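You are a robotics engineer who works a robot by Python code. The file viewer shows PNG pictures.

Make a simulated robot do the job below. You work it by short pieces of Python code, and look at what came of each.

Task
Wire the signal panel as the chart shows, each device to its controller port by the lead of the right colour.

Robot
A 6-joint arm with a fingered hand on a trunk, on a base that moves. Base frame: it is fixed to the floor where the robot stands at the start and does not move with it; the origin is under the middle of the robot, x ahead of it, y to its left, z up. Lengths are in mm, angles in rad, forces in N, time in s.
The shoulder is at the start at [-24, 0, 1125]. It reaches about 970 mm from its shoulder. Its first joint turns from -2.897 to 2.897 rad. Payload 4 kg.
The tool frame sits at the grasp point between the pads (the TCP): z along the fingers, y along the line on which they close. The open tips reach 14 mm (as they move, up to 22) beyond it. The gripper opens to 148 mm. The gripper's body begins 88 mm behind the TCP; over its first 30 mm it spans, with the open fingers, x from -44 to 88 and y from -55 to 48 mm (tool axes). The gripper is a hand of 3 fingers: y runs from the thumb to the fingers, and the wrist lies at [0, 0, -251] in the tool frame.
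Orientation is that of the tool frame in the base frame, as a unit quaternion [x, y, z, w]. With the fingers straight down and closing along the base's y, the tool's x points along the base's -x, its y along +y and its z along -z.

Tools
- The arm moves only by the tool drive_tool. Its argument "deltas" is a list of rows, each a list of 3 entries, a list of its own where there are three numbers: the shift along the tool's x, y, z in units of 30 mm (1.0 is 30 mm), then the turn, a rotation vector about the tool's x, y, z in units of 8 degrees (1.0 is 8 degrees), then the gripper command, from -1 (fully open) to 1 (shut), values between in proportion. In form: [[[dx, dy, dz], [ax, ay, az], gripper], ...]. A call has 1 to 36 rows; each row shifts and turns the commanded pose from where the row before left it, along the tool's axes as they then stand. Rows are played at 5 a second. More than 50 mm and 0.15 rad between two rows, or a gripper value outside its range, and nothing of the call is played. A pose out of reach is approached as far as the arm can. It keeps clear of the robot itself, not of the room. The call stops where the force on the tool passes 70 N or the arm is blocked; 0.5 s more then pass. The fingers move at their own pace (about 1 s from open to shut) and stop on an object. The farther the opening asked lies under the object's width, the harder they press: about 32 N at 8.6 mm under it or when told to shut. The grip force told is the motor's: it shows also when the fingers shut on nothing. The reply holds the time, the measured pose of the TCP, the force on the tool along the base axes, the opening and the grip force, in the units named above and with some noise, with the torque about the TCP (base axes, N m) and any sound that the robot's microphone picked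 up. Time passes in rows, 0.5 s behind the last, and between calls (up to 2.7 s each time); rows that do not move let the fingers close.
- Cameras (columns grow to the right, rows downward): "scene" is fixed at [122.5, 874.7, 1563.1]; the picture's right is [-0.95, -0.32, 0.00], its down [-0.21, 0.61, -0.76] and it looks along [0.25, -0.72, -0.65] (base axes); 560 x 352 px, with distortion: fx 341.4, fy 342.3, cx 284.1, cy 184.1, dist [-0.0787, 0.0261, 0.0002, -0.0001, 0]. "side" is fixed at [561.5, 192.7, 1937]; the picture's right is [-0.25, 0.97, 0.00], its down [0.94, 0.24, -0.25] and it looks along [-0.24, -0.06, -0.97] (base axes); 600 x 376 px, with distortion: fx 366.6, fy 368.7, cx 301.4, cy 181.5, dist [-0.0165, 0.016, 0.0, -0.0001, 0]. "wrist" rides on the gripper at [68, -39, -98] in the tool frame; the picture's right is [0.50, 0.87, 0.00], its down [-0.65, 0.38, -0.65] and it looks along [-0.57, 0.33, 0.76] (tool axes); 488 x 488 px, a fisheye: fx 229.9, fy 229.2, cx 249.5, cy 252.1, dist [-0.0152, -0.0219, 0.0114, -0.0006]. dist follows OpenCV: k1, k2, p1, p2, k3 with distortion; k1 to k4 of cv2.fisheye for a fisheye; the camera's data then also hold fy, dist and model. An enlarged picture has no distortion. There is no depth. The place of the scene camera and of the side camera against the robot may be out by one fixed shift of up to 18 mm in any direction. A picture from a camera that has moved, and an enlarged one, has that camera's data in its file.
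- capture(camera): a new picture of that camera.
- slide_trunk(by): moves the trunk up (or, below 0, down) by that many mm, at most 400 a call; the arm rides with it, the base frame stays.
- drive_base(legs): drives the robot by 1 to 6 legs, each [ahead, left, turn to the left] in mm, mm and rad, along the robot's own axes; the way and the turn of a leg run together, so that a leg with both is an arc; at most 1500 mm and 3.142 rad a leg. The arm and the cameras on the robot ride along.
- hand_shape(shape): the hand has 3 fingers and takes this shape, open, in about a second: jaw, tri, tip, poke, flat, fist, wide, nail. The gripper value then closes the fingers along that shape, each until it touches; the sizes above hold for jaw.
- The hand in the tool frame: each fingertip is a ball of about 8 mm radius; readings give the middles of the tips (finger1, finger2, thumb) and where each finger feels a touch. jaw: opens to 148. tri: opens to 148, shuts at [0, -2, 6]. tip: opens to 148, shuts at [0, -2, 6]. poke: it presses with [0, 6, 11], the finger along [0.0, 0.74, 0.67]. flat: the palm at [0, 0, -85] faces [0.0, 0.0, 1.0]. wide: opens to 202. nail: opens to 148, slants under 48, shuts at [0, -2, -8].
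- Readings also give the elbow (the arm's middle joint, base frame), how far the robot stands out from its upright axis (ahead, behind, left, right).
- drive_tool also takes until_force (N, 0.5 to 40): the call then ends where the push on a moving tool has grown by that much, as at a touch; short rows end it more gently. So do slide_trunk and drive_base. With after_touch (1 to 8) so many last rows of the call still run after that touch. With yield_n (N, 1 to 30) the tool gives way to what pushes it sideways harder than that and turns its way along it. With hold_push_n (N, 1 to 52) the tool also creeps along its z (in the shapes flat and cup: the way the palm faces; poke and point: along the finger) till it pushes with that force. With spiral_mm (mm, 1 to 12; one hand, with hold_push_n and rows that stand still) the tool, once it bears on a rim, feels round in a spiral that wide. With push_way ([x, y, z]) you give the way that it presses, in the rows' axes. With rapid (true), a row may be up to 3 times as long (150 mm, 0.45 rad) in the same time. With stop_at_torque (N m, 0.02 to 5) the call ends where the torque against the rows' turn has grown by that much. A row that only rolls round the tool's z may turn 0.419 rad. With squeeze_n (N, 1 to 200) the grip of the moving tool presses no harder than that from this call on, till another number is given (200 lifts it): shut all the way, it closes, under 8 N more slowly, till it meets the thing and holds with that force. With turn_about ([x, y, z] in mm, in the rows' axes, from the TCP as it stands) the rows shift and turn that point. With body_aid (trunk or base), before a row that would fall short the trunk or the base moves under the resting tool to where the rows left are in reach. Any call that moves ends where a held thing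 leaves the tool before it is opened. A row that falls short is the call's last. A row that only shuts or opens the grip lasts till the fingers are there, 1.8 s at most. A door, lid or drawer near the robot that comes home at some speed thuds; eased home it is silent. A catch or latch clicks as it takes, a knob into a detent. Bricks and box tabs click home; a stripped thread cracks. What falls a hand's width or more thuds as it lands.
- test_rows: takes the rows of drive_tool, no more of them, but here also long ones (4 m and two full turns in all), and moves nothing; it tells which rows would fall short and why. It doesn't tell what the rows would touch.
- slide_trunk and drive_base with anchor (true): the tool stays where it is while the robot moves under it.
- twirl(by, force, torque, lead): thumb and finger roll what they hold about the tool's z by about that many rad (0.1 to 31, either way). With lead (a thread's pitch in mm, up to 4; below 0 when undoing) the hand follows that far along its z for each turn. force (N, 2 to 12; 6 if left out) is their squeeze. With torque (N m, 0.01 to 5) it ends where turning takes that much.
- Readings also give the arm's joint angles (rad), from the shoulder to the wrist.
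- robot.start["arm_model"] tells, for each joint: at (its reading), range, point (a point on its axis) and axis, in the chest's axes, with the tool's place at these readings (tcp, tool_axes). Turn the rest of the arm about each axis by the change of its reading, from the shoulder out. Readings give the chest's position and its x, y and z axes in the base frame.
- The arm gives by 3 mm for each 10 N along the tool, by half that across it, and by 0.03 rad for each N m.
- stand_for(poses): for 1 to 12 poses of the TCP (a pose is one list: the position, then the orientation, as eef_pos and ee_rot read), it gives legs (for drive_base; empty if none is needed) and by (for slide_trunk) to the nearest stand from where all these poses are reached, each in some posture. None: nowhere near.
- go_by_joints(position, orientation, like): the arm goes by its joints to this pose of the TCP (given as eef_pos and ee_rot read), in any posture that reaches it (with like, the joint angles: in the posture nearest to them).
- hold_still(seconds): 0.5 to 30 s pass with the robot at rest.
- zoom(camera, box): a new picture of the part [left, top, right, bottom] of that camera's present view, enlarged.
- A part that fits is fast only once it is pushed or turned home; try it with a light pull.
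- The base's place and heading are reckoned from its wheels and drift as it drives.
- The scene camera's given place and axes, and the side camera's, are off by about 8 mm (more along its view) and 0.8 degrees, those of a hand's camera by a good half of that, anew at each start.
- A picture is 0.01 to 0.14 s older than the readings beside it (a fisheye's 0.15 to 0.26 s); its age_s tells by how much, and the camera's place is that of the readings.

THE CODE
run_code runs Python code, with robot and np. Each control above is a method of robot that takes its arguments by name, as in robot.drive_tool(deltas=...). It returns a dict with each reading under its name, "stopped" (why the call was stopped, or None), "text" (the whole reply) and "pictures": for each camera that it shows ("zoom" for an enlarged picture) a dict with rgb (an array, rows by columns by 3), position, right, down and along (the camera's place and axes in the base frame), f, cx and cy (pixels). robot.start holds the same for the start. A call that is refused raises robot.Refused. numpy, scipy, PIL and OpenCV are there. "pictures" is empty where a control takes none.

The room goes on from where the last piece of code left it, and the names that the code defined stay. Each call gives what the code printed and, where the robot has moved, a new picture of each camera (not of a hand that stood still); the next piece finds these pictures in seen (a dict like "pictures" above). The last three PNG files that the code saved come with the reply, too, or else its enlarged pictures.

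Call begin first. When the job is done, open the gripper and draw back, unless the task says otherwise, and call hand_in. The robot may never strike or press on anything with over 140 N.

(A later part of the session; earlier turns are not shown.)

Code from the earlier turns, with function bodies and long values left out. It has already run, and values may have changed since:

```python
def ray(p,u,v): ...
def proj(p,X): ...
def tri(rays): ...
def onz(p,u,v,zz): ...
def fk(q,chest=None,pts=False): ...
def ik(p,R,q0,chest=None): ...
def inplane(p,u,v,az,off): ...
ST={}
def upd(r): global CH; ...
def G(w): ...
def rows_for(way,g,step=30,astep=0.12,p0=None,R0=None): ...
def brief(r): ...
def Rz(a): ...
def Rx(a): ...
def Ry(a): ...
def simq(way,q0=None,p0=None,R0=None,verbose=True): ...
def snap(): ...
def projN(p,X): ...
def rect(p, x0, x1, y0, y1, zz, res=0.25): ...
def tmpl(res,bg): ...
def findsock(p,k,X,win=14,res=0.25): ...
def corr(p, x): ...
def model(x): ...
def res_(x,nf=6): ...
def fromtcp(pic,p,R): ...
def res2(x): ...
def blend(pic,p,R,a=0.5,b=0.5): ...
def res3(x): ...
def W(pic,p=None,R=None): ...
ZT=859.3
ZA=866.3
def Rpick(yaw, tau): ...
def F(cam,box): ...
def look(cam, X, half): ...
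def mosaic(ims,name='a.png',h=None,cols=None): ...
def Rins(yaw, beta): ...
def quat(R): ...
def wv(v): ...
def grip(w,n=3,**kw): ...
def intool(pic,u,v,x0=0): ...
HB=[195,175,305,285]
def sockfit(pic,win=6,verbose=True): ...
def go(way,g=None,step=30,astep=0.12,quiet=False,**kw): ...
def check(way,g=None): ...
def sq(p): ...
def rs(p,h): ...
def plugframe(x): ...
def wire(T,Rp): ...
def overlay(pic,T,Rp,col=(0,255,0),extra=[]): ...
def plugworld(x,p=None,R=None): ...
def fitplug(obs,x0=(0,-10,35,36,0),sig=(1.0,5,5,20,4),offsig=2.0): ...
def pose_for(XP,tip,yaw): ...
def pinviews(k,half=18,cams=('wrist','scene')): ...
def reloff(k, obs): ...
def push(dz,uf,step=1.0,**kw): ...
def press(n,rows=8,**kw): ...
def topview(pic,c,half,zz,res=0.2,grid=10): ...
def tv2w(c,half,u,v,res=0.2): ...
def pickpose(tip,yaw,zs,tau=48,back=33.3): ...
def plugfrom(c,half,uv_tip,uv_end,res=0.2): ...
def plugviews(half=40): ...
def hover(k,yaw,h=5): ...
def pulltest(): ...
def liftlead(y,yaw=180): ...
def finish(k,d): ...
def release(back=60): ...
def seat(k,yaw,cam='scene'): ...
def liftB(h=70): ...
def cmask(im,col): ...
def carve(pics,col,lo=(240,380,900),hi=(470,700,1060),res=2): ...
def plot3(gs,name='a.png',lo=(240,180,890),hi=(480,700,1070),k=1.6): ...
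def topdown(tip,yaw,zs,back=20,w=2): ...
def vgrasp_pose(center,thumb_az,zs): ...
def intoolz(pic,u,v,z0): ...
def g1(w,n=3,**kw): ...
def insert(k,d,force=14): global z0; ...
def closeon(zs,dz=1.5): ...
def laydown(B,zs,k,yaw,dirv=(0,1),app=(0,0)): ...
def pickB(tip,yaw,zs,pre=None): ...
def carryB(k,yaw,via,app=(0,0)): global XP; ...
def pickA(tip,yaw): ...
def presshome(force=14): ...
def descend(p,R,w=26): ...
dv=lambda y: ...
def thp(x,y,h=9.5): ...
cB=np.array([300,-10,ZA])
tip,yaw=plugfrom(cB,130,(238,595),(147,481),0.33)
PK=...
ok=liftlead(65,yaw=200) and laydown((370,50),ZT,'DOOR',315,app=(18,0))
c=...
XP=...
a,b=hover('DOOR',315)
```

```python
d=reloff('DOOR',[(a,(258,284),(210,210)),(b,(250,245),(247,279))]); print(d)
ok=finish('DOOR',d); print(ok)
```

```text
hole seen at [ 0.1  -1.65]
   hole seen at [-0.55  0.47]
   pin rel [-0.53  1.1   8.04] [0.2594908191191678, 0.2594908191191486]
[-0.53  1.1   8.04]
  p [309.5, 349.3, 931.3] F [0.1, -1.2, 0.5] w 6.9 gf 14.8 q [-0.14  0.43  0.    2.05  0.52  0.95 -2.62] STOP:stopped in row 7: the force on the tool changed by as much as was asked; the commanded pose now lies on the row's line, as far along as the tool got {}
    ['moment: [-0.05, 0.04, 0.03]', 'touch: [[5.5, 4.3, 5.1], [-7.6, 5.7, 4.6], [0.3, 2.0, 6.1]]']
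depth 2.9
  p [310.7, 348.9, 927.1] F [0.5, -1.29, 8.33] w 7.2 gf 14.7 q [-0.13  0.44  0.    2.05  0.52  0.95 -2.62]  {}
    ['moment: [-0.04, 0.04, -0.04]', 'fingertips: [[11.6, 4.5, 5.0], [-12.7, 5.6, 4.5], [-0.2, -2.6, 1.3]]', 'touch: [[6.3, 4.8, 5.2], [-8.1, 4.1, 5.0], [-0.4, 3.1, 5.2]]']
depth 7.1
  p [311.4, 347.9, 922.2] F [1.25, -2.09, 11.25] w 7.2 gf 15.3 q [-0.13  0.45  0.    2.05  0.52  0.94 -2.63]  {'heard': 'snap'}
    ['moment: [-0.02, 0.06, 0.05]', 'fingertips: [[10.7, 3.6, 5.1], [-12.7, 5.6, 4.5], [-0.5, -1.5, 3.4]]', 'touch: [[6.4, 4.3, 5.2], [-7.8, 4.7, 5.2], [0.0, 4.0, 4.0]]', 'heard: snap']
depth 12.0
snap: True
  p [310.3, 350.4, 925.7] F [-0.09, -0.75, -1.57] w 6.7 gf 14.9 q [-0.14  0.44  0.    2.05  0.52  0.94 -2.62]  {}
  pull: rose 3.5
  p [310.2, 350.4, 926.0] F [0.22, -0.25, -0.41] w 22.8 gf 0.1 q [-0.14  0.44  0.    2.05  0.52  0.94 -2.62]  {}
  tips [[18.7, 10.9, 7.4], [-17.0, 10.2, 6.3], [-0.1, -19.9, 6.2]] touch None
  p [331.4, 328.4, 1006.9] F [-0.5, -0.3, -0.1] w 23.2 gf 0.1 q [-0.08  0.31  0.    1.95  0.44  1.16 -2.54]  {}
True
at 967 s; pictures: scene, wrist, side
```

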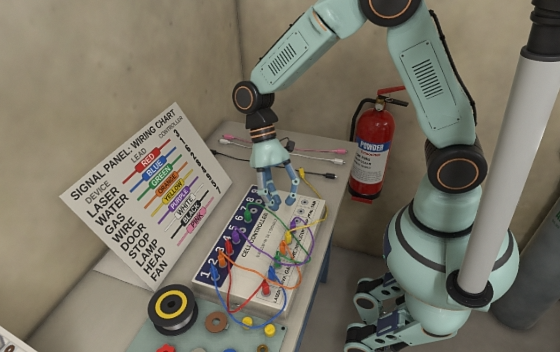

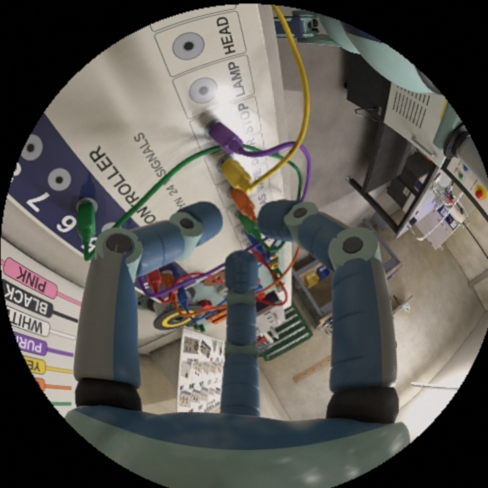

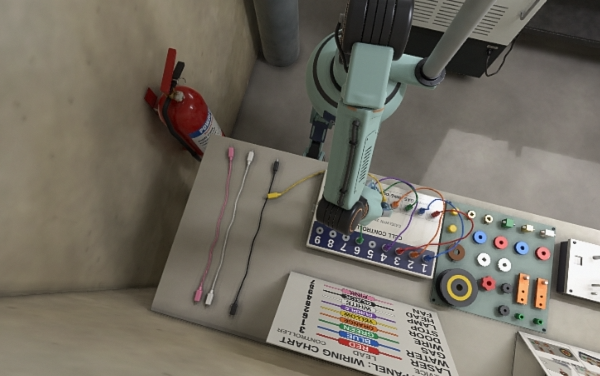

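```python
c=(350,45); half=50
s1=look('side',[350,45,ZA],70); tv=topview(s1,c,half,ZA)
s2=look('scene',[350,45,ZA],70)
s3=look('side',[250,30,ZA],70); tv2=topview(s3,(260,30),50,ZA)
mosaic([tv,rs(sq(s2),500),tv2])
```

```text
at 967 s; pictures: a.png
```

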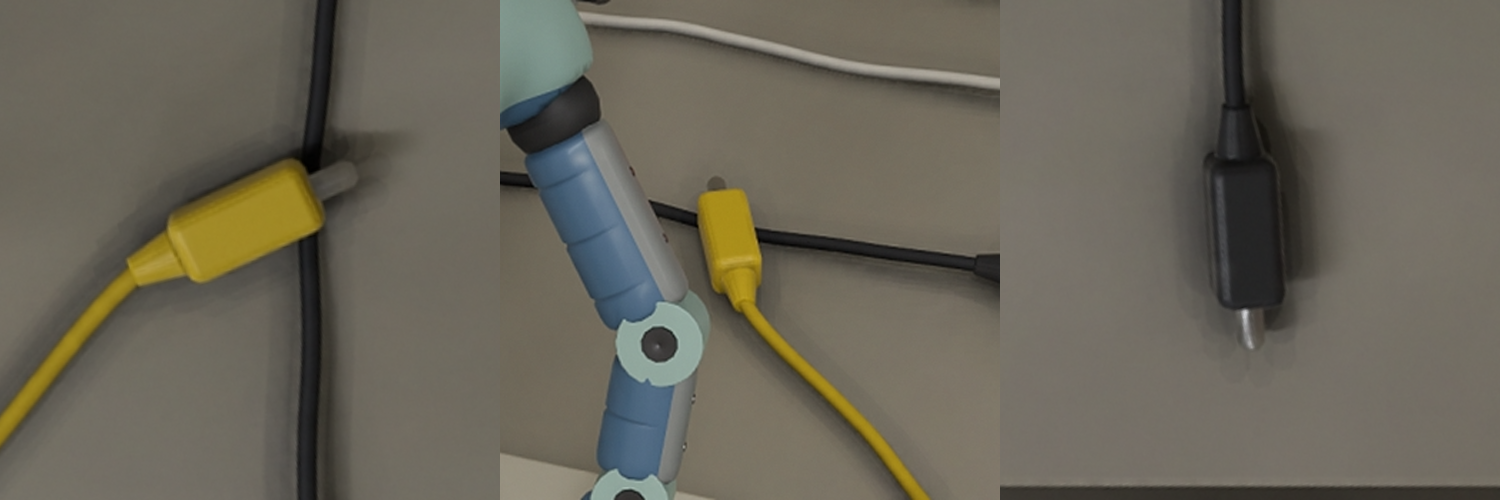

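```python
tip,yaw=plugfrom(c,half,(356,173),(132,270)); tip=tip+[0.5,0.4]
print(tip,yaw)
PKb=plugfrom((260,30),50,(252,349),(235,103)); print(PKb)
pre=[([340,300,1080],Rins(305,20)),([340,200,1080],Rins(295,0))]
ok=pickB(tip,yaw,ZT+0.5,pre=pre); print(ok)
if ok:
    a2=F('wrist',HB); ok=liftB(70); print(ok); mosaic([ST['a1'],a2,F('wrist',HB)],h=400)
```

```text
plug tip [365.4  23.8] yaw 293.4 len 48.8
[365.94  24.12] 293.41433476381025
plug tip [240.2  29.6] yaw 184.0 len 49.3
(array([240.36,  29.61]), np.float64(183.95317950179725))
  down: off [ 0.15  1.1  -1.34] F [0.5, 0.2, 0.9] touch [[19.7, 15.2, 12.0], [-20.3, 17.9, 11.0], None]
  p [352.7, 55.2, 878.2] F [-0.31, 0.22, 0.92] w 9.5 gf 10.4 q [-0.08  0.55  0.    2.43 -1.88  0.84 -0.03]  {}
  tips [[10.6, 4.6, 6.4], [-13.7, 5.9, 5.6], [0.1, -8.2, 3.7]] touch [[6.1, 4.6, 5.7], [-7.9, 5.0, 6.0], [1.1, -5.1, 8.7]]
  contact heights [11.1, 10.7, 16.3]
True
  p [353.7, 53.5, 947.8] F [0.3, -0.1, -0.1] w 8.3 gf 15.0 q [-0.08  0.32  0.    2.46 -1.7   0.79 -0.3 ]  {}
   [[11.0, 5.6, 6.3], [-12.9, 6.3, 5.7], [-0.3, -6.0, 2.9]] [[5.9, 4.9, 5.7], [-8.0, 5.8, 5.8], [0.3, -2.0, 6.9]]
True
at 980 s; pictures: scene, wrist, side, a.png
```

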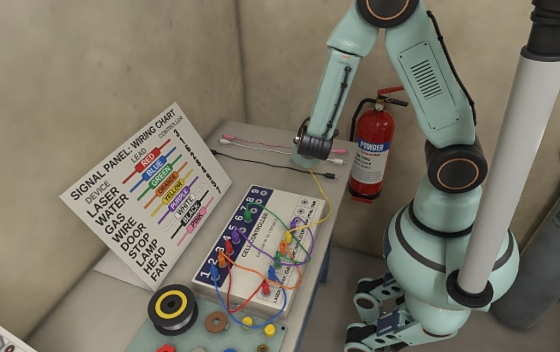

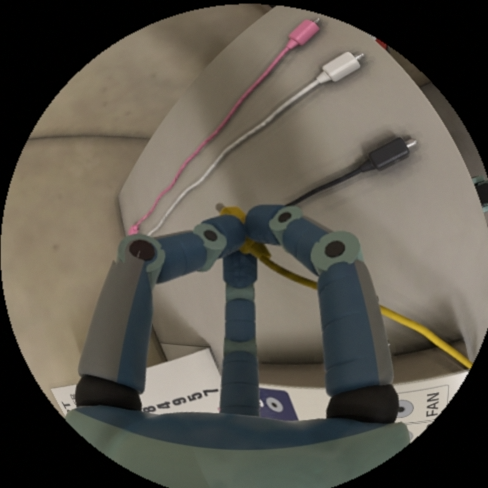

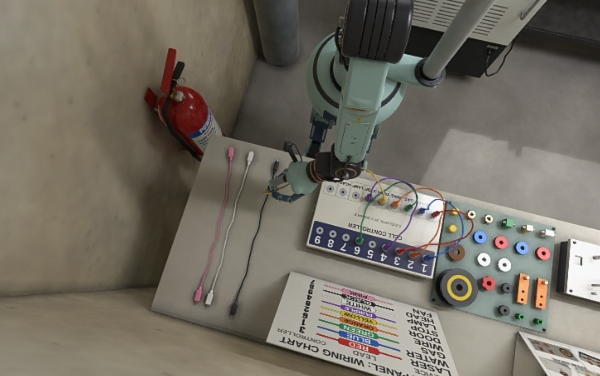

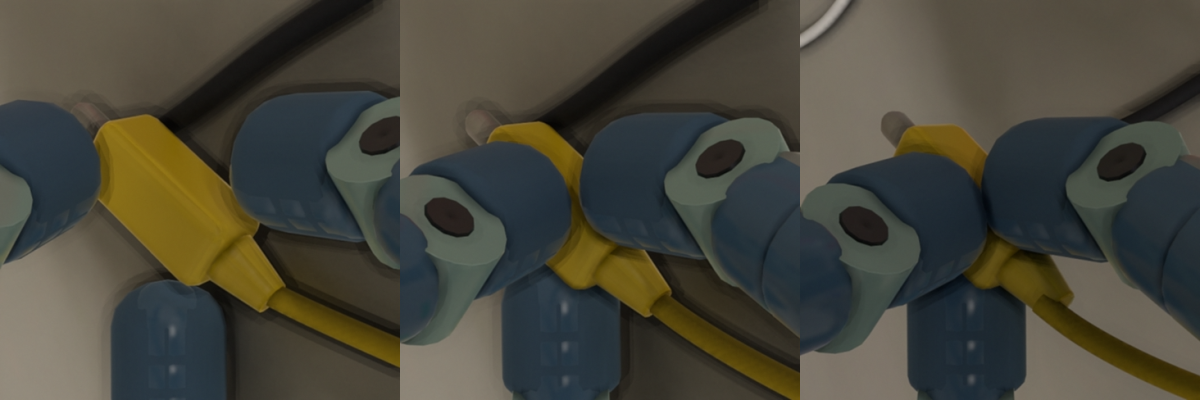

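```python
ok=carryB('8',320,[([365,100,1010],Rpick(297,15)),([410,170,1020],Rins(310,22))]); print(ok)
a,b,c=plugviews(); mosaic([a,b,c])
```

```text
p [433.9, 236.3, 961.4] F [0.0, -0.2, 1.0] w 6.3 gf 14.8 q [ 0.09  0.66  0.    1.49  0.35  1.4  -2.69]  {}
   6.3 15.0 [[11.0, 5.6, 6.3], [-12.9, 6.3, 5.7], [0.2, -6.1, 4.1]] [[5.8, 5.5, 5.4], [-7.8, 5.7, 6.3], [-0.1, -0.9, 8.2]]
True
at 987 s; pictures: scene, wrist, side, a.png
```

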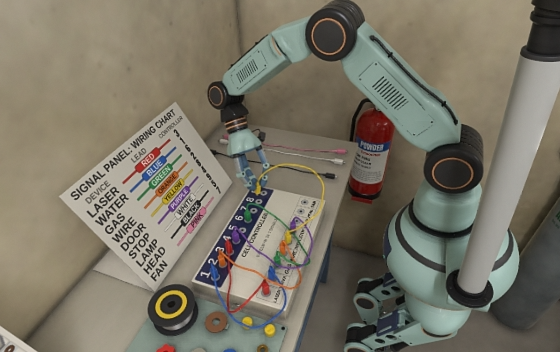

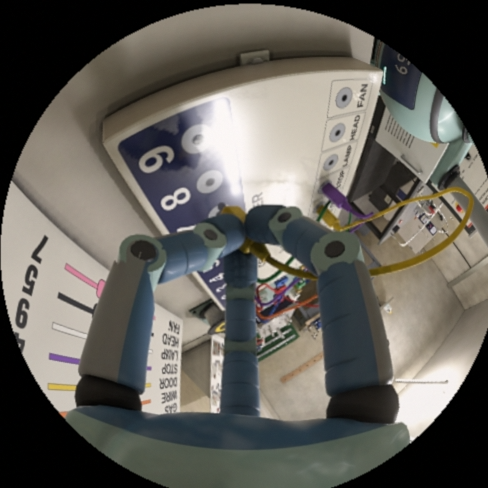

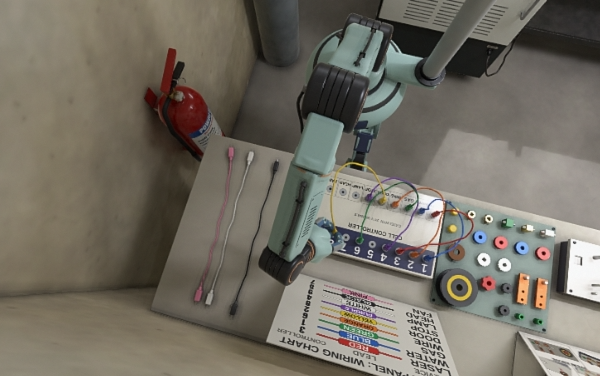

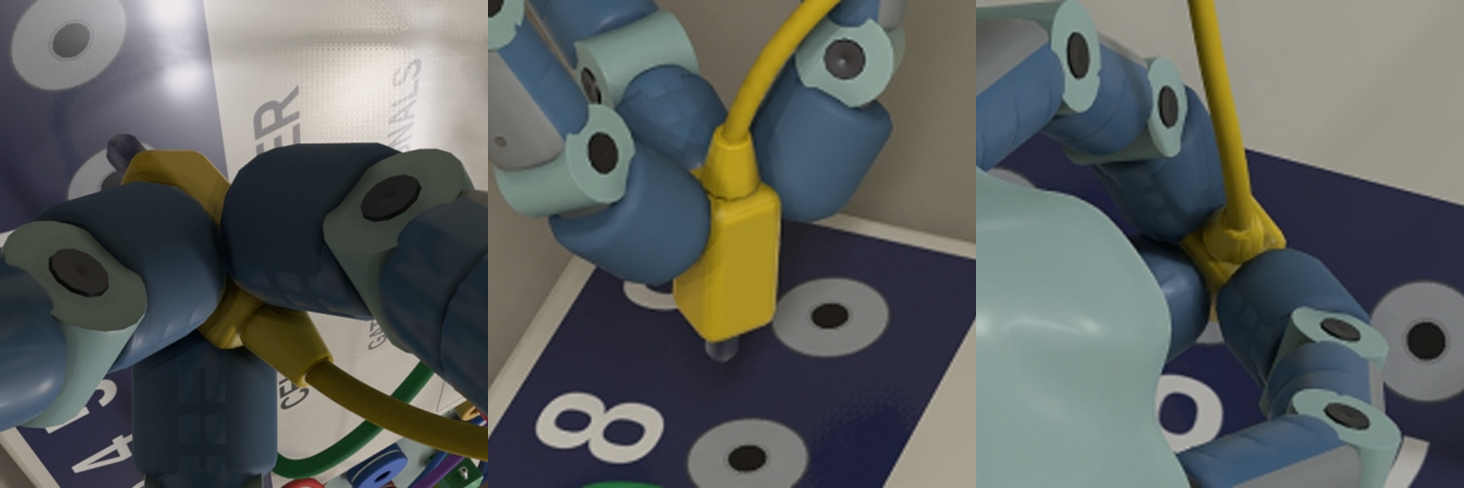

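```python
XP,off=fitplug([(a,2.2,123,150,1.5),(a,49,316,371,2),(a,39,262,325,4),(b,2.2,722-488,347,2),(b,39,731-488,185,3),(b,49,734-488,134,2),(c,49,1238-976,225,3)],sig=(1.5,6,6,20,5))
a,b=hover('8',320)
```

```text
plug [ -2.02 -14.29  35.59  38.63  -4.31  -0.82   1.52  -2.04] res [ 0.08  0.06 -0.76  0.46  1.66 -1.55  0.12 -0.26 -0.56 -0.95 -1.35  0.99 -0.6  -2.29 -1.35 -0.72  0.1   0.13 -0.86 -0.41  0.76 -1.02]
at 988 s; pictures: scene, wrist, side, a.png
```

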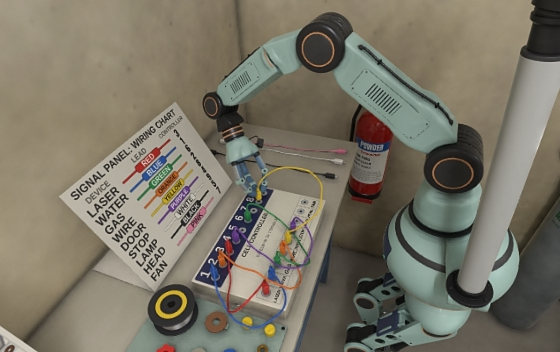

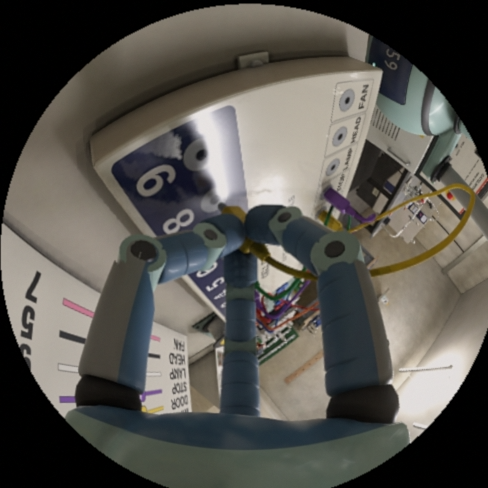

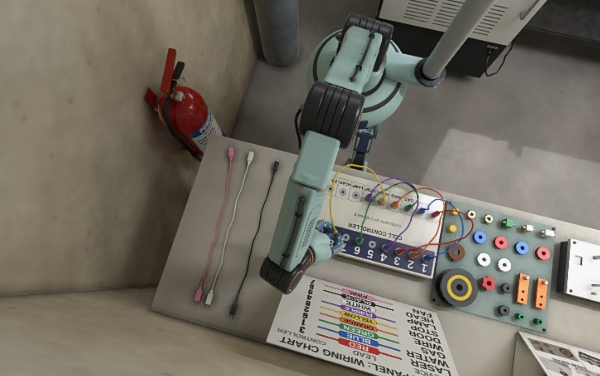

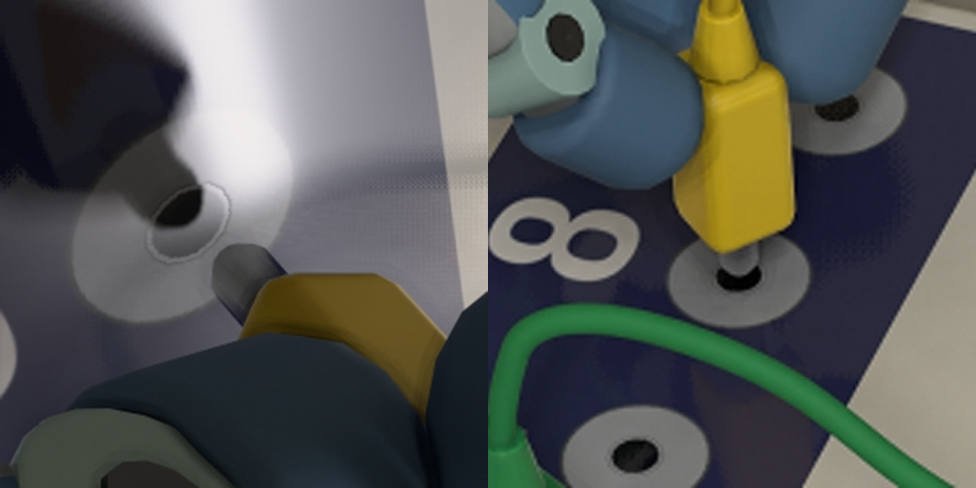

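```python
d=reloff('8',[(a,(242,272),(188,222)),(b,(249,259),(251,278))])
ok=finish('8',d); print(ok)
```

```text
hole seen at [ 1.12 -0.5 ]
   hole seen at [-0.75  0.66]
   pin rel [-1.03  1.83  5.64] [0.20687621563103378, 0.20687621563101313]
  p [434.5, 237.7, 934.7] F [0.3, -0.5, 1.5] w 6.2 gf 15.5 q [ 0.09  0.76  0.    1.4   0.33  1.46 -2.65] STOP:stopped in row 8: the force on the tool changed by as much as was asked; the commanded pose now lies on the row's line, as far along as the tool got {}
    ['moment: [-0.03, -0.02, 0.0]', 'touch: [[6.1, 4.5, 6.3], [-7.7, 6.3, 6.1], [-0.6, -0.5, 8.1]]']
depth 2.6
  p [433.6, 236.9, 929.4] F [0.26, -1.24, 8.45] w 7.2 gf 15.0 q [ 0.09  0.77  0.    1.4   0.33  1.46 -2.66]  {}
    ['moment: [0.03, 0.07, 0.0]', 'fingertips: [[11.7, 6.4, 6.4], [-11.6, 6.7, 4.9], [-0.7, -5.0, 3.4]]', 'touch: [[6.0, 6.5, 6.0], [-7.3, 7.2, 6.2], [0.0, 0.6, 7.2]]']
depth 7.9
  p [435.1, 237.4, 925.6] F [0.37, -1.8, 10.65] w 7.2 gf 15.2 q [ 0.09  0.78  0.    1.4   0.33  1.45 -2.66]  {'heard': 'snap'}
    ['moment: [0.04, 0.15, 0.03]', 'fingertips: [[11.7, 6.4, 6.4], [-12.3, 7.8, 4.7], [-0.7, -5.0, 3.4]]', 'touch: [[5.7, 7.6, 5.6], [-7.8, 7.1, 5.4], [-0.5, 0.4, 6.6]]', 'heard: snap']
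depth 11.7
snap: True
  p [434.9, 237.1, 928.6] F [-0.54, -1.5, -2.05] w 7.1 gf 15.4 q [ 0.08  0.77  0.    1.41  0.33  1.45 -2.66]  {}
  pull: rose 3.0
  p [433.7, 236.2, 928.6] F [-0.05, -0.24, -0.54] w 24.6 gf 0.1 q [ 0.09  0.77  0.    1.4   0.33  1.45 -2.66]  {}
  tips [[16.6, 10.1, 6.4], [-16.7, 9.2, 6.4], [-1.0, -19.4, 4.7]] touch None
  p [465.5, 215.9, 1005.2] F [-0.2, 0.1, -0.4] w 24.6 gf 0.1 q [ 0.12  0.74  0.    1.21  0.31  1.67 -2.61]  {}
True
at 1000 s; pictures: scene, wrist, side
```

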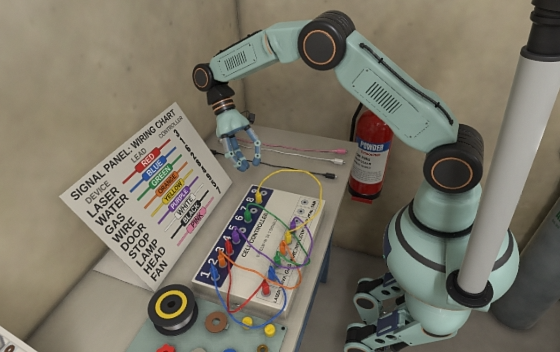

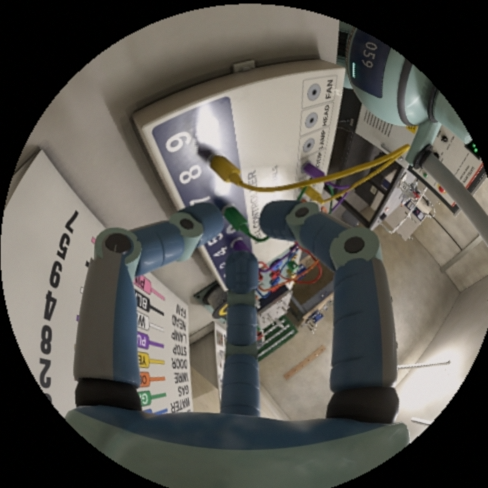

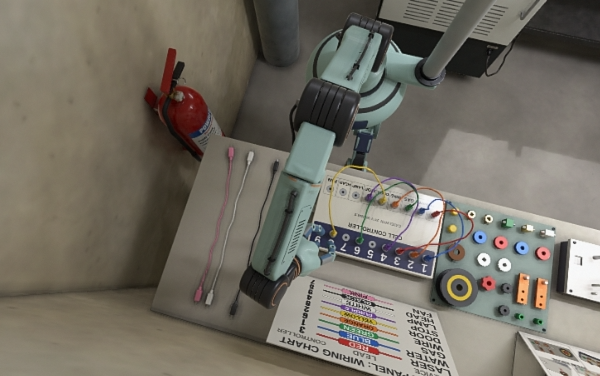

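```python
print(PK.keys())
r=go([([420,140,1080],Rins(290,15)),([340,60,1080],Rins(235,0))],G(26))
ok=pickA(np.array([240.35,29.5]),184.3); print(ok)
s1=look('side',[350,330,930],170); s2=look('scene',[350,330,930],150)
mosaic([sq(s1),sq(s2)],h=800)
```

```text
dict_keys(['black', 'white', 'pink'])
  p [340.2, 61.3, 1080.2] F [0.7, -0.5, 0.1] w 27.6 gf 0.0 q [ 0.38  0.01  0.    2.02  0.06  0.99 -1.37]  {}
  down: off [-0.33  0.35  1.76] F [-0.2, 0.5, 4.0] touch [[18.1, 15.3, 12.9], [-18.1, 15.1, 13.1], None]
  p [271.7, 31.7, 878.3] F [-0.16, 0.01, 1.35] w 8.6 gf 6.4 q [ 0.3   0.76  0.    1.75 -0.26  1.3  -0.22]  {}
  tips [[13.4, 7.2, 5.8], [-12.6, 5.4, 4.9], [0.2, -6.5, 4.8]] touch [[6.4, 5.9, 6.3], [-7.0, 6.3, 5.3], [0.5, -2.4, 9.1]]
  contact heights [10.4, 10.8, 14.7]
True
at 1013 s; pictures: scene, wrist, side, a.png
```

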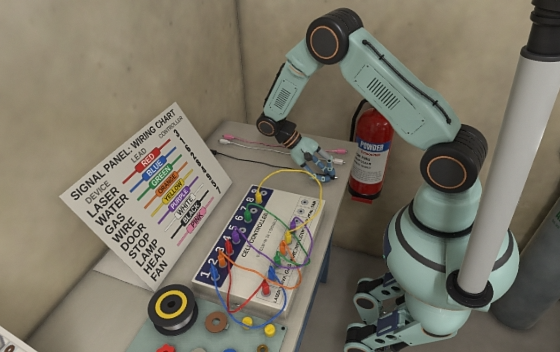

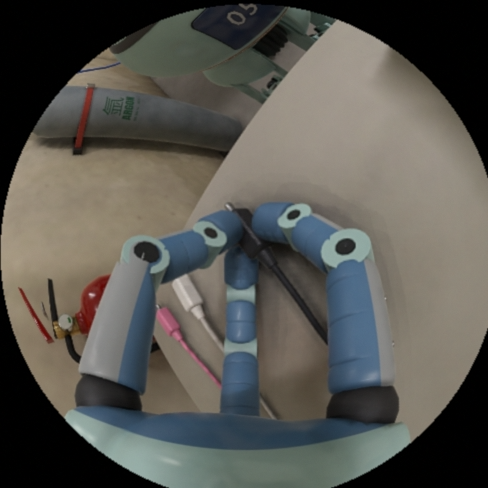

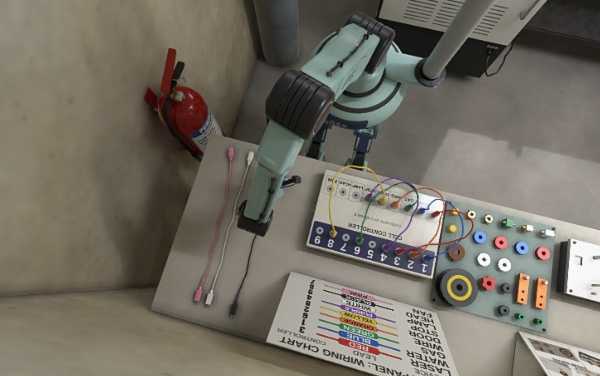

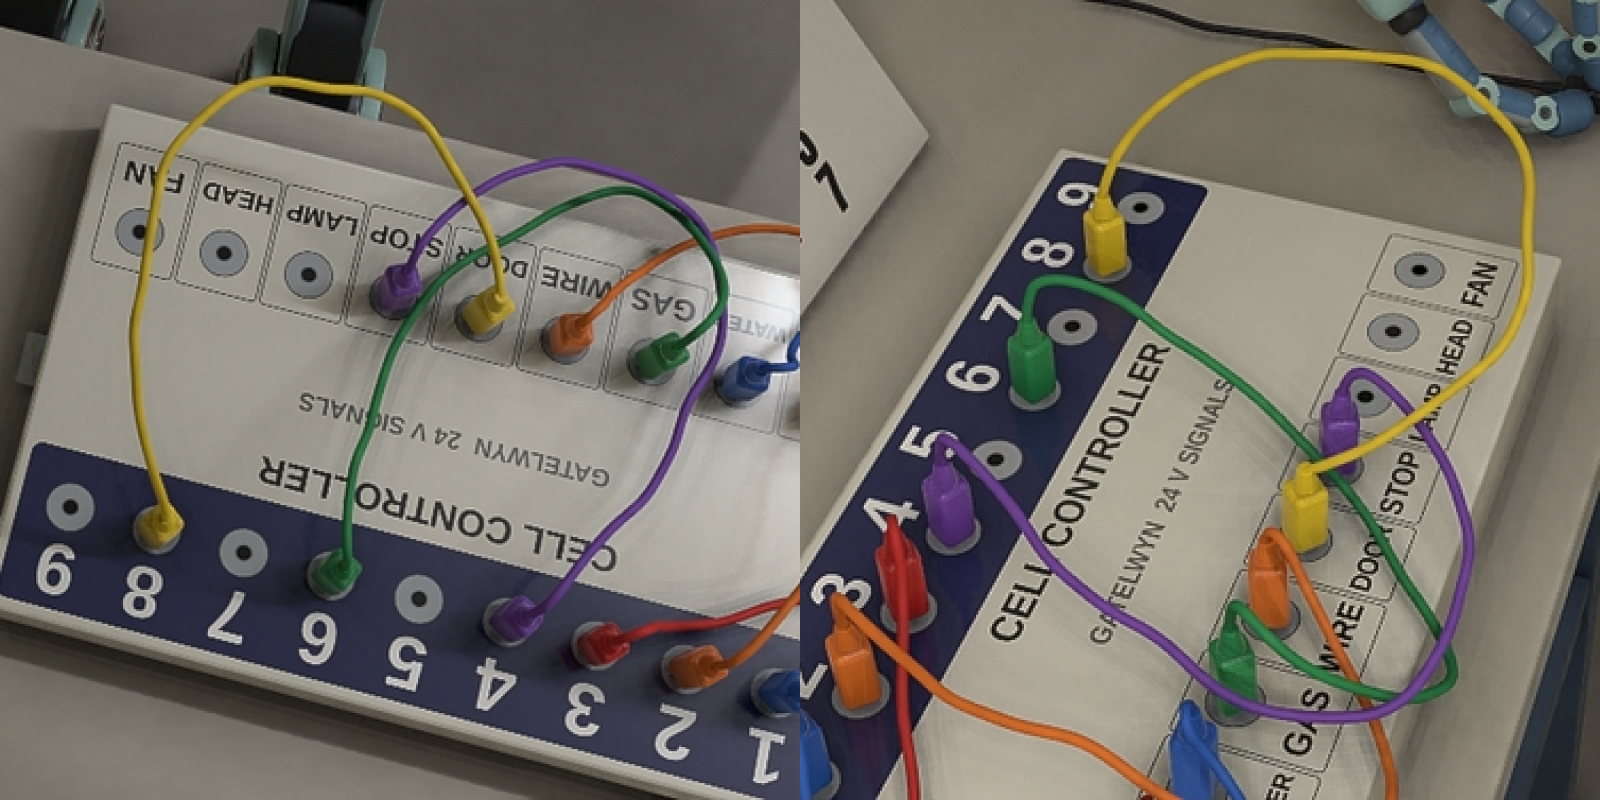

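```python
A=rs(sq(s1),800); B=rs(sq(s2),800)
def cord3d(A,B,pa,pb,zr=(895,1150)):
    pb=np.array(pb,float); t=np.r_[0,np.cumsum(np.linalg.norm(np.diff(pb,axis=0),axis=1))]; tt=np.linspace(0,t[-1],600)
    Pb=np.stack([np.interp(tt,t,pb[:,0]),np.interp(tt,t,pb[:,1])],1)
    out=[]
    for uv in pa:
        zs=np.arange(zr[0],zr[1],1.0); X=np.array([onz(A,*uv,z) for z in zs]); U=projN(B,X)
        D=np.linalg.norm(U[:,None]-Pb[None],axis=2).min(1)
        idx=[i for i in range(1,len(D)-1) if D[i]<=D[i-1] and D[i]<=D[i+1] and D[i]<6]
        print(uv,[np.round(X[i]).tolist() for i in idx])
cord3d(A,B,[(165,510),(140,430),(135,330),(150,230),(175,145),(230,95),(280,80),(380,95),(430,130),(470,200),(498,280)],
 [(303,200),(320,150),(380,95),(480,53),(600,55),(680,90),(725,160),(730,250),(715,330),(660,385),(580,435),(508,468)])
```

```text
(165, 510) [[422.0, 245.0, 944.0]]
(140, 430) [[399.0, 226.0, 980.0]]
(135, 330) [[364.0, 214.0, 1001.0]]
(150, 230) [[326.0, 210.0, 1010.0]]
(175, 145) [[289.0, 212.0, 1009.0]]
(230, 95) [[252.0, 230.0, 972.0], [253.0, 230.0, 974.0], [261.0, 229.0, 1000.0]]
(280, 80) [[250.0, 247.0, 1002.0], [252.0, 246.0, 1007.0]]
(380, 95) [[240.0, 289.0, 982.0], [267.0, 281.0, 1064.0]]
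(430, 130) [[245.0, 313.0, 969.0], [283.0, 299.0, 1085.0]]
(470, 200) [[266.0, 337.0, 956.0], [308.0, 317.0, 1095.0]]
(498, 280) [[293.0, 357.0, 943.0], [333.0, 333.0, 1092.0]]
at 1013 s; pictures: none, as the robot has not moved
```

```python
XP=np.array([0,-9,35,34.5,0.])
ok=liftlead(30); print(ok)
if ok:
    ok=laydown((375,20),ZT,'HEAD',315,app=(-3,22)); print(ok)
    a,b,c=plugviews(); mosaic([a,b,c])
```

```text
held 6.4 15.2 [[6.7, 5.6, 6.7], [-7.7, 5.2, 5.1], [0.8, 0.8, 6.2]]
  p [390.8, 29.7, 1334.2] F [0.0, 0.1, -0.3] w 6.0 gf 15.4 q [ 0.5  -0.03  0.    1.34  0.16  1.53 -0.48]  {}
True
  p [310.4, 236.5, 960.1] F [-0.3, -0.1, 0.5] w 6.3 gf 15.1 q [ 0.15  0.41  0.    2.    0.4   1.17 -2.78]  {}
   6.3 14.8 [[12.3, 5.5, 5.3], [-12.1, 5.0, 4.9], [-0.2, -3.2, 2.8]] [[6.8, 4.9, 5.7], [-6.3, 5.6, 5.2], [0.1, 2.1, 6.0]]
True
at 1060 s; pictures: scene, wrist, side, a.png
```

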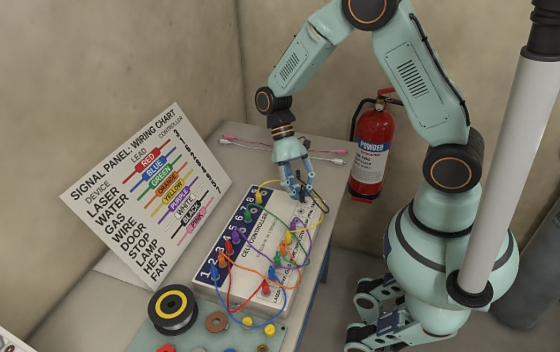

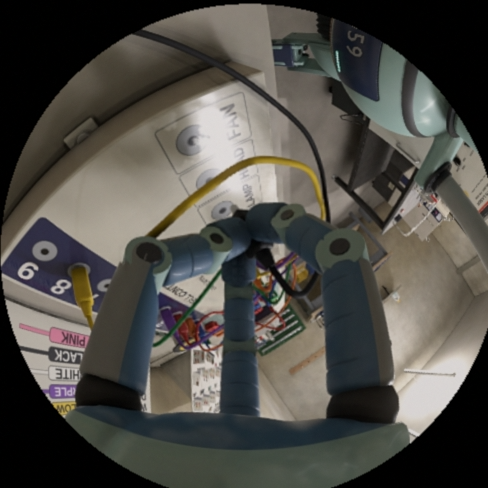

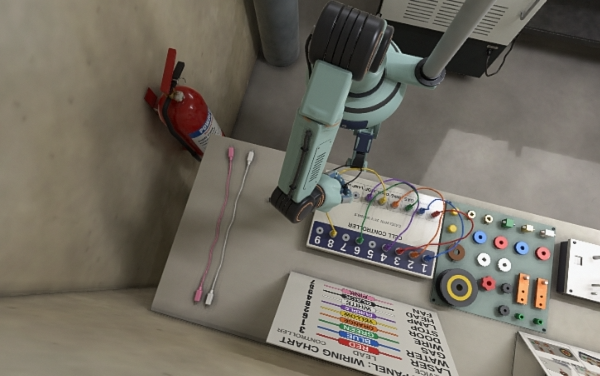

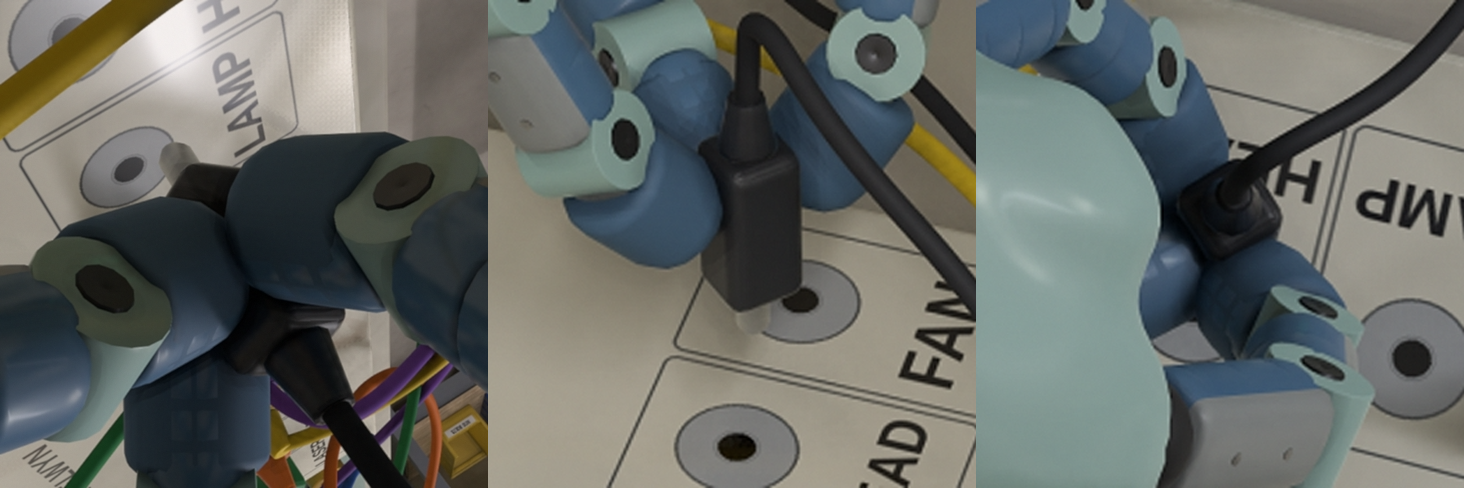

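```python
XP,off=fitplug([(a,2.2,176,158,1.5),(a,49,334,405,2),(a,39,298,345,4),(b,2.2,753-488,319,2),(b,39,748-488,150,3),(b,49,747-488,97,2),(c,49,1236-976,193,3)],sig=(1.5,6,6,20,5))
a,b=hover('HEAD',315)
```

```text
plug [ 1.85 -7.08 35.07 32.7   0.78 -1.04 -0.08  0.91] res [ 0.33  0.14 -0.16 -0.07 -0.55  0.11 -0.43 -0.14 -0.25 -0.91 -0.55  1.09 -0.42 -1.58  1.23  0.49  0.01 -0.17  0.16 -0.52 -0.04  0.46]
at 1062 s; pictures: scene, wrist, side, a.png
```

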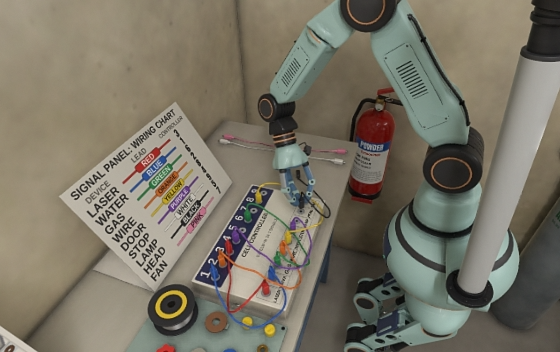

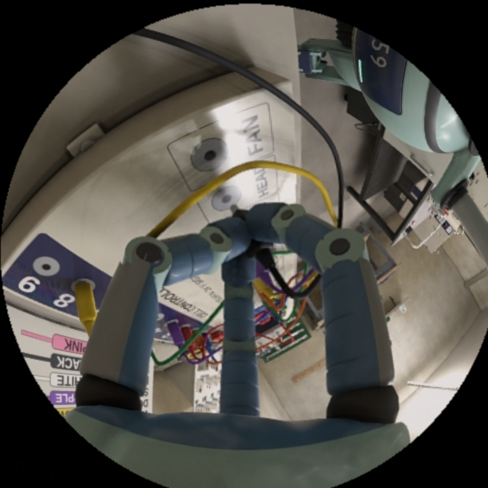

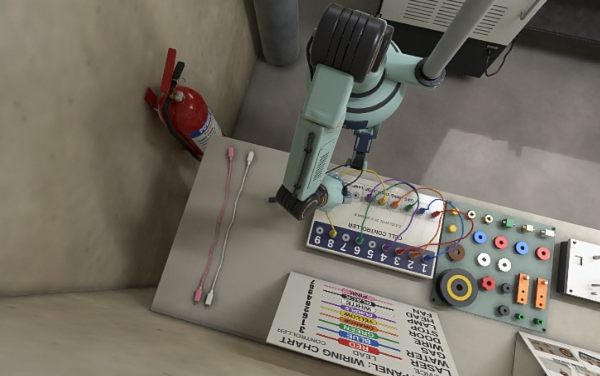

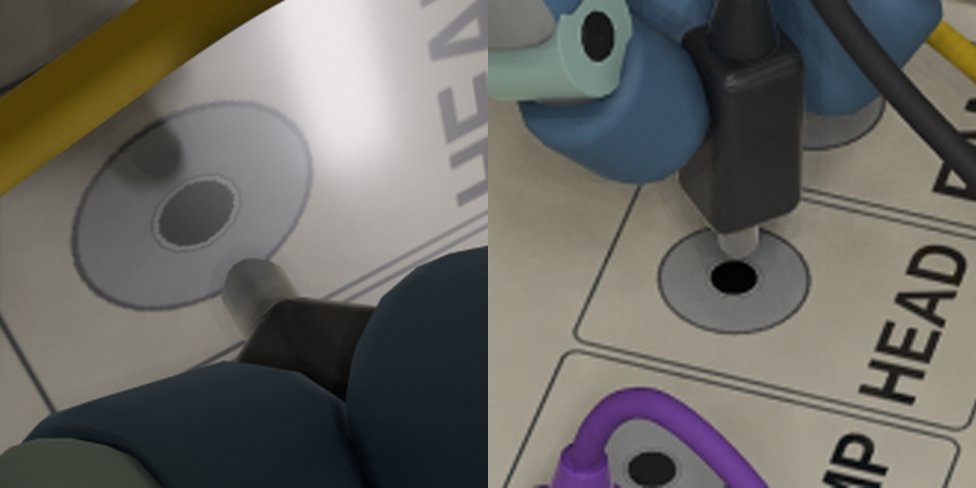

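```python
d=reloff('HEAD',[(a,(253,288),(196,213)),(b,(251,240),(246,278))])
ok=finish('HEAD',d); print(ok)
```

```text
hole seen at [ 0.49 -2.1 ]
   hole seen at [-0.58  0.47]
   pin rel [-0.79  0.98  8.53] [0.041643201489992954, 0.04164320149000485]
  p [309.3, 235.3, 928.9] F [-0.1, 1.3, 0.4] w 6.4 gf 15.0 q [ 0.14  0.44  0.    2.04  0.42  1.04 -2.81] STOP:stopped in row 7: the force on the tool changed by as much as was asked; the commanded pose now lies on the row's line, as far along as the tool got {}
    ['moment: [0.0, -0.01, 0.01]', 'touch: [[6.5, 5.2, 4.5], [-7.0, 4.6, 4.8], [0.4, 2.3, 6.1]]']
depth 4.5
  p [308.4, 235.6, 925.9] F [1.66, -0.73, 8.34] w 7.0 gf 15.6 q [ 0.14  0.45  0.    2.04  0.42  1.03 -2.81]  {}
    ['moment: [0.07, 0.03, 0.04]', 'fingertips: [[12.3, 5.5, 5.3], [-12.1, 5.0, 4.9], [0.2, -1.2, 1.9]]', 'touch: [[7.3, 5.6, 5.3], [-6.5, 5.0, 4.7], [0.2, 3.2, 4.7]]']
depth 7.5
  p [311.1, 235.5, 919.2] F [2.24, -1.0, 10.37] w 7.0 gf 14.7 q [ 0.14  0.46  0.    2.04  0.42  1.02 -2.82]  {'heard': 'snap'}
    ['moment: [0.05, 0.03, 0.01]', 'fingertips: [[12.3, 5.5, 5.3], [-12.1, 5.0, 4.9], [0.2, -1.2, 1.9]]', 'touch: [[7.0, 4.1, 4.9], [-7.2, 5.1, 4.7], [0.7, 4.9, 4.7]]', 'heard: snap']
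depth 14.2
snap: True
  p [309.3, 236.1, 923.1] F [0.95, 0.26, -1.86] w 6.6 gf 14.4 q [ 0.14  0.45  0.    2.05  0.42  1.02 -2.82]  {}
  pull: rose 3.9
  p [310.0, 236.8, 923.2] F [0.02, 0.08, -0.15] w 22.7 gf 0.0 q [ 0.14  0.45  0.    2.04  0.42  1.02 -2.82]  {}
  tips [[16.8, 9.9, 6.2], [-17.6, 10.4, 6.6], [0.8, -17.1, 6.2]] touch [None, None, [2.9, -20.5, 15.0]]
  p [332.8, 210.4, 1003.2] F [-0.3, 0.1, -1.1] w 21.9 gf 0.1 q [ 0.18  0.34  0.    1.92  0.36  1.25 -2.75]  {}
True
at 1074 s; pictures: scene, wrist, side
```

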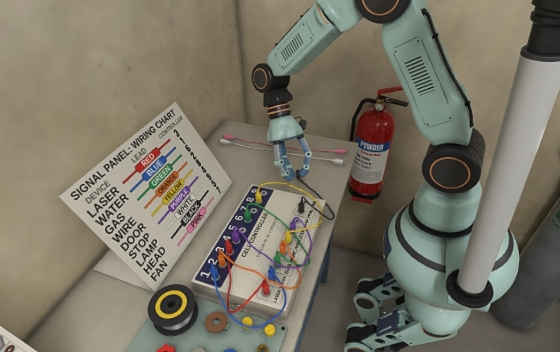

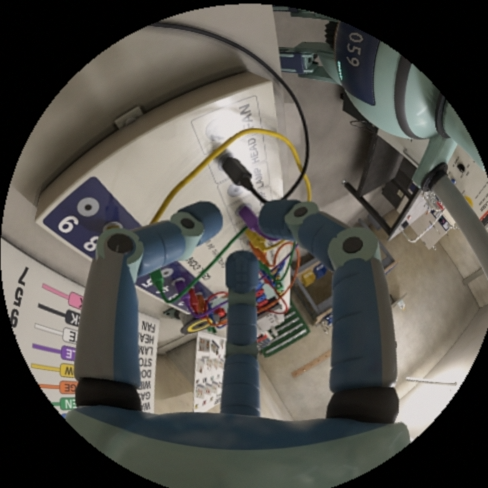

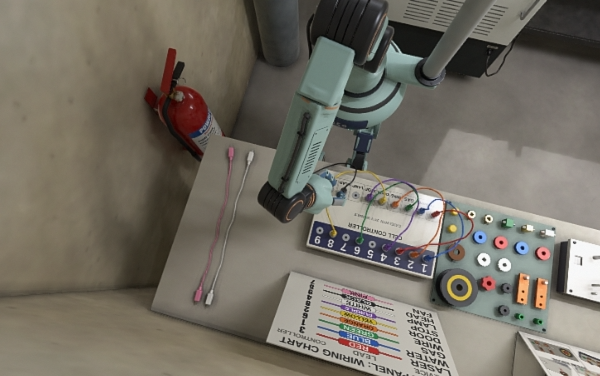

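```python
r=go([([345,230,1080],Rins(305,20)),([350,330,1110],Rins(290,5))],G(26))
c=(365,40); half=50
s1=look('side',[365,40,ZA],70); tv=topview(s1,c,half,ZA)
s2=look('scene',[330,170,900],150); s3=look('side',[330,170,900],150)
mosaic([tv,rs(sq(s2),500),rs(sq(s3),500)])
```

```text
p [349.2, 333.4, 1109.9] F [-0.2, -0.5, -0.2] w 24.2 gf 0.0 q [-0.31 -0.    0.    1.95  0.05  1.07 -1.64]  {}
at 1076 s; pictures: scene, wrist, side, a.png
```

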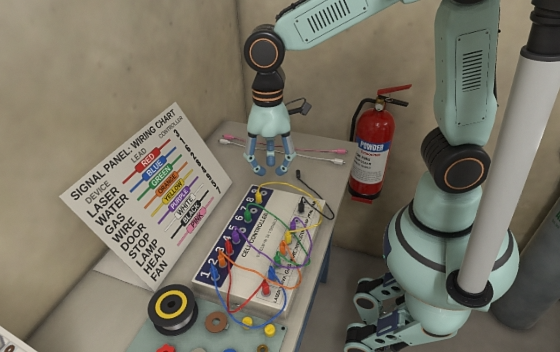

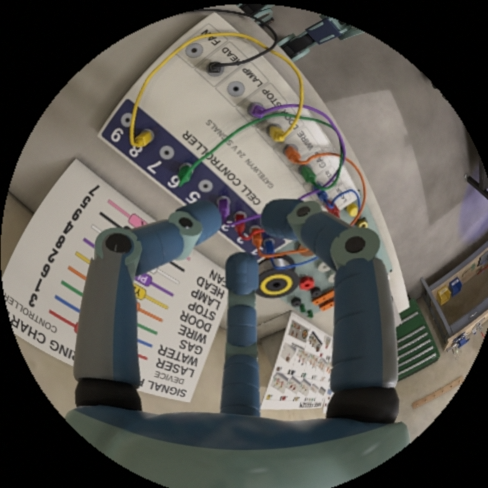

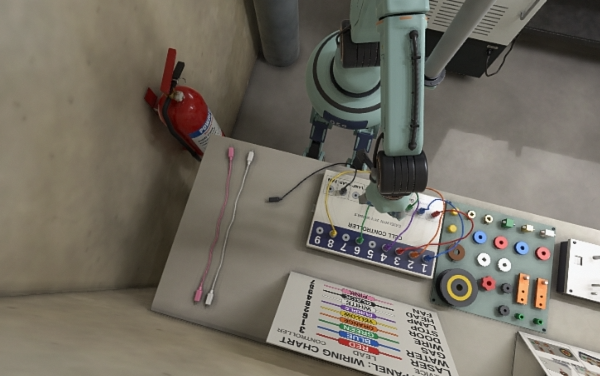

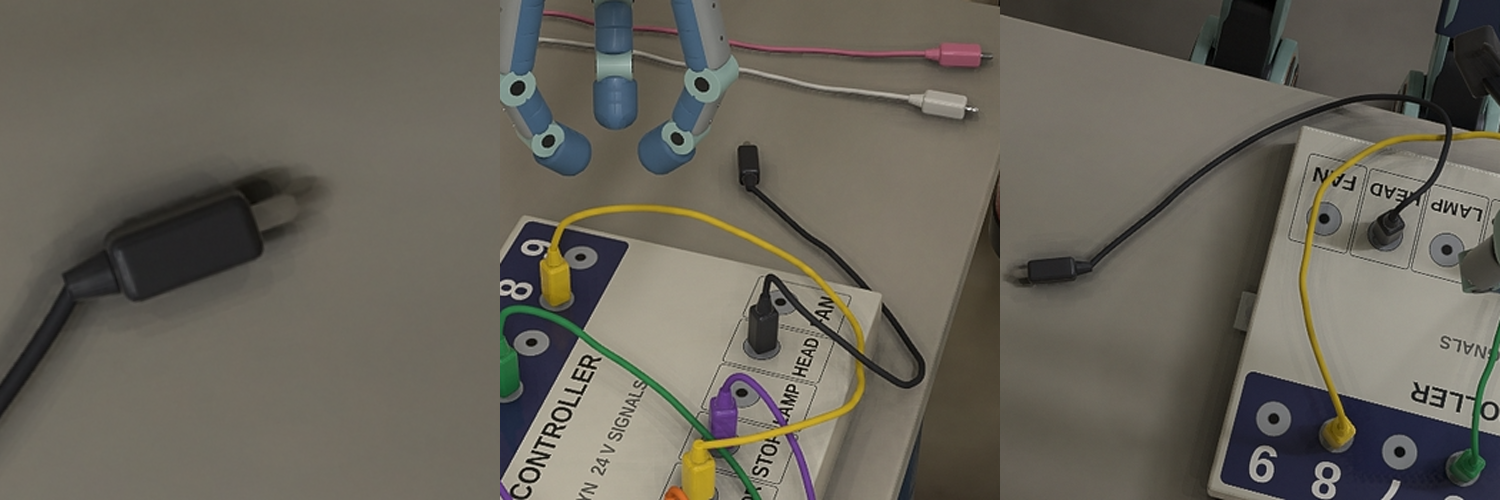

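```python
tip,yaw=plugfrom(c,half,(297,207),(67,286))
pre=[([350,200,1100],Rins(290,0))]
ok=pickB(tip,yaw,ZT,pre=pre); print(ok)
if ok:
    a2=F('wrist',HB); ok=liftB(70); print(ok)
    if ok:
        ok=carryB('5',315,[([340,110,1060],Rpick(292,15)),([315,250,1150],Rins(295,10)),([330,400,1110],Rins(305,22)),([400,400,1050],Rins(315,30))]); print(ok)
        a,b,c=plugviews(); mosaic([a,b,c])
    else: mosaic([ST['a1'],a2,F('wrist',HB)],h=400)
```

```text
plug tip [373.6  30.6] yaw 289.0 len 48.6
  down: off [ 0.55 -0.43  0.56] F [-0.4, 0.6, 0.4] touch [[15.2, 13.6, 14.7], [-17.8, 15.9, 12.8], None]
  p [364.1, 60.4, 877.4] F [-0.16, -0.07, 1.06] w 8.6 gf 7.2 q [-0.11  0.57  0.    2.35 -1.7   0.83 -0.14]  {}
  tips [[13.3, 5.8, 5.0], [-12.9, 6.3, 5.9], [0.8, -7.3, 5.5]] touch [[6.8, 6.1, 5.1], [-6.6, 6.9, 6.0], [-0.3, -2.8, 9.3]]
  contact heights [10.2, 8.9, 13.9]
True
  p [363.7, 61.6, 946.7] F [-0.8, 0.0, 1.0] w 7.7 gf 15.4 q [-0.11  0.36  0.    2.38 -1.53  0.82 -0.38]  {}
   [[12.4, 5.5, 4.3], [-11.7, 5.9, 5.0], [-0.3, -3.7, 3.8]] [[6.5, 6.5, 4.6], [-7.4, 6.7, 4.7], [0.5, -0.1, 7.2]]
True
  p [432.6, 348.8, 960.5] F [-1.6, -0.2, -0.7] w 6.4 gf 14.3 q [-0.09  0.64  0.    1.53  0.46  1.29 -2.5 ]  {}
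   6.4 15.5 [[11.5, 4.8, 4.6], [-12.8, 4.9, 5.1], [0.2, -3.3, 4.0]] [[6.6, 5.1, 4.4], [-6.8, 4.9, 5.4], [0.4, 1.0, 6.1]]
True
at 1101 s; pictures: scene, wrist, side, a.png
```

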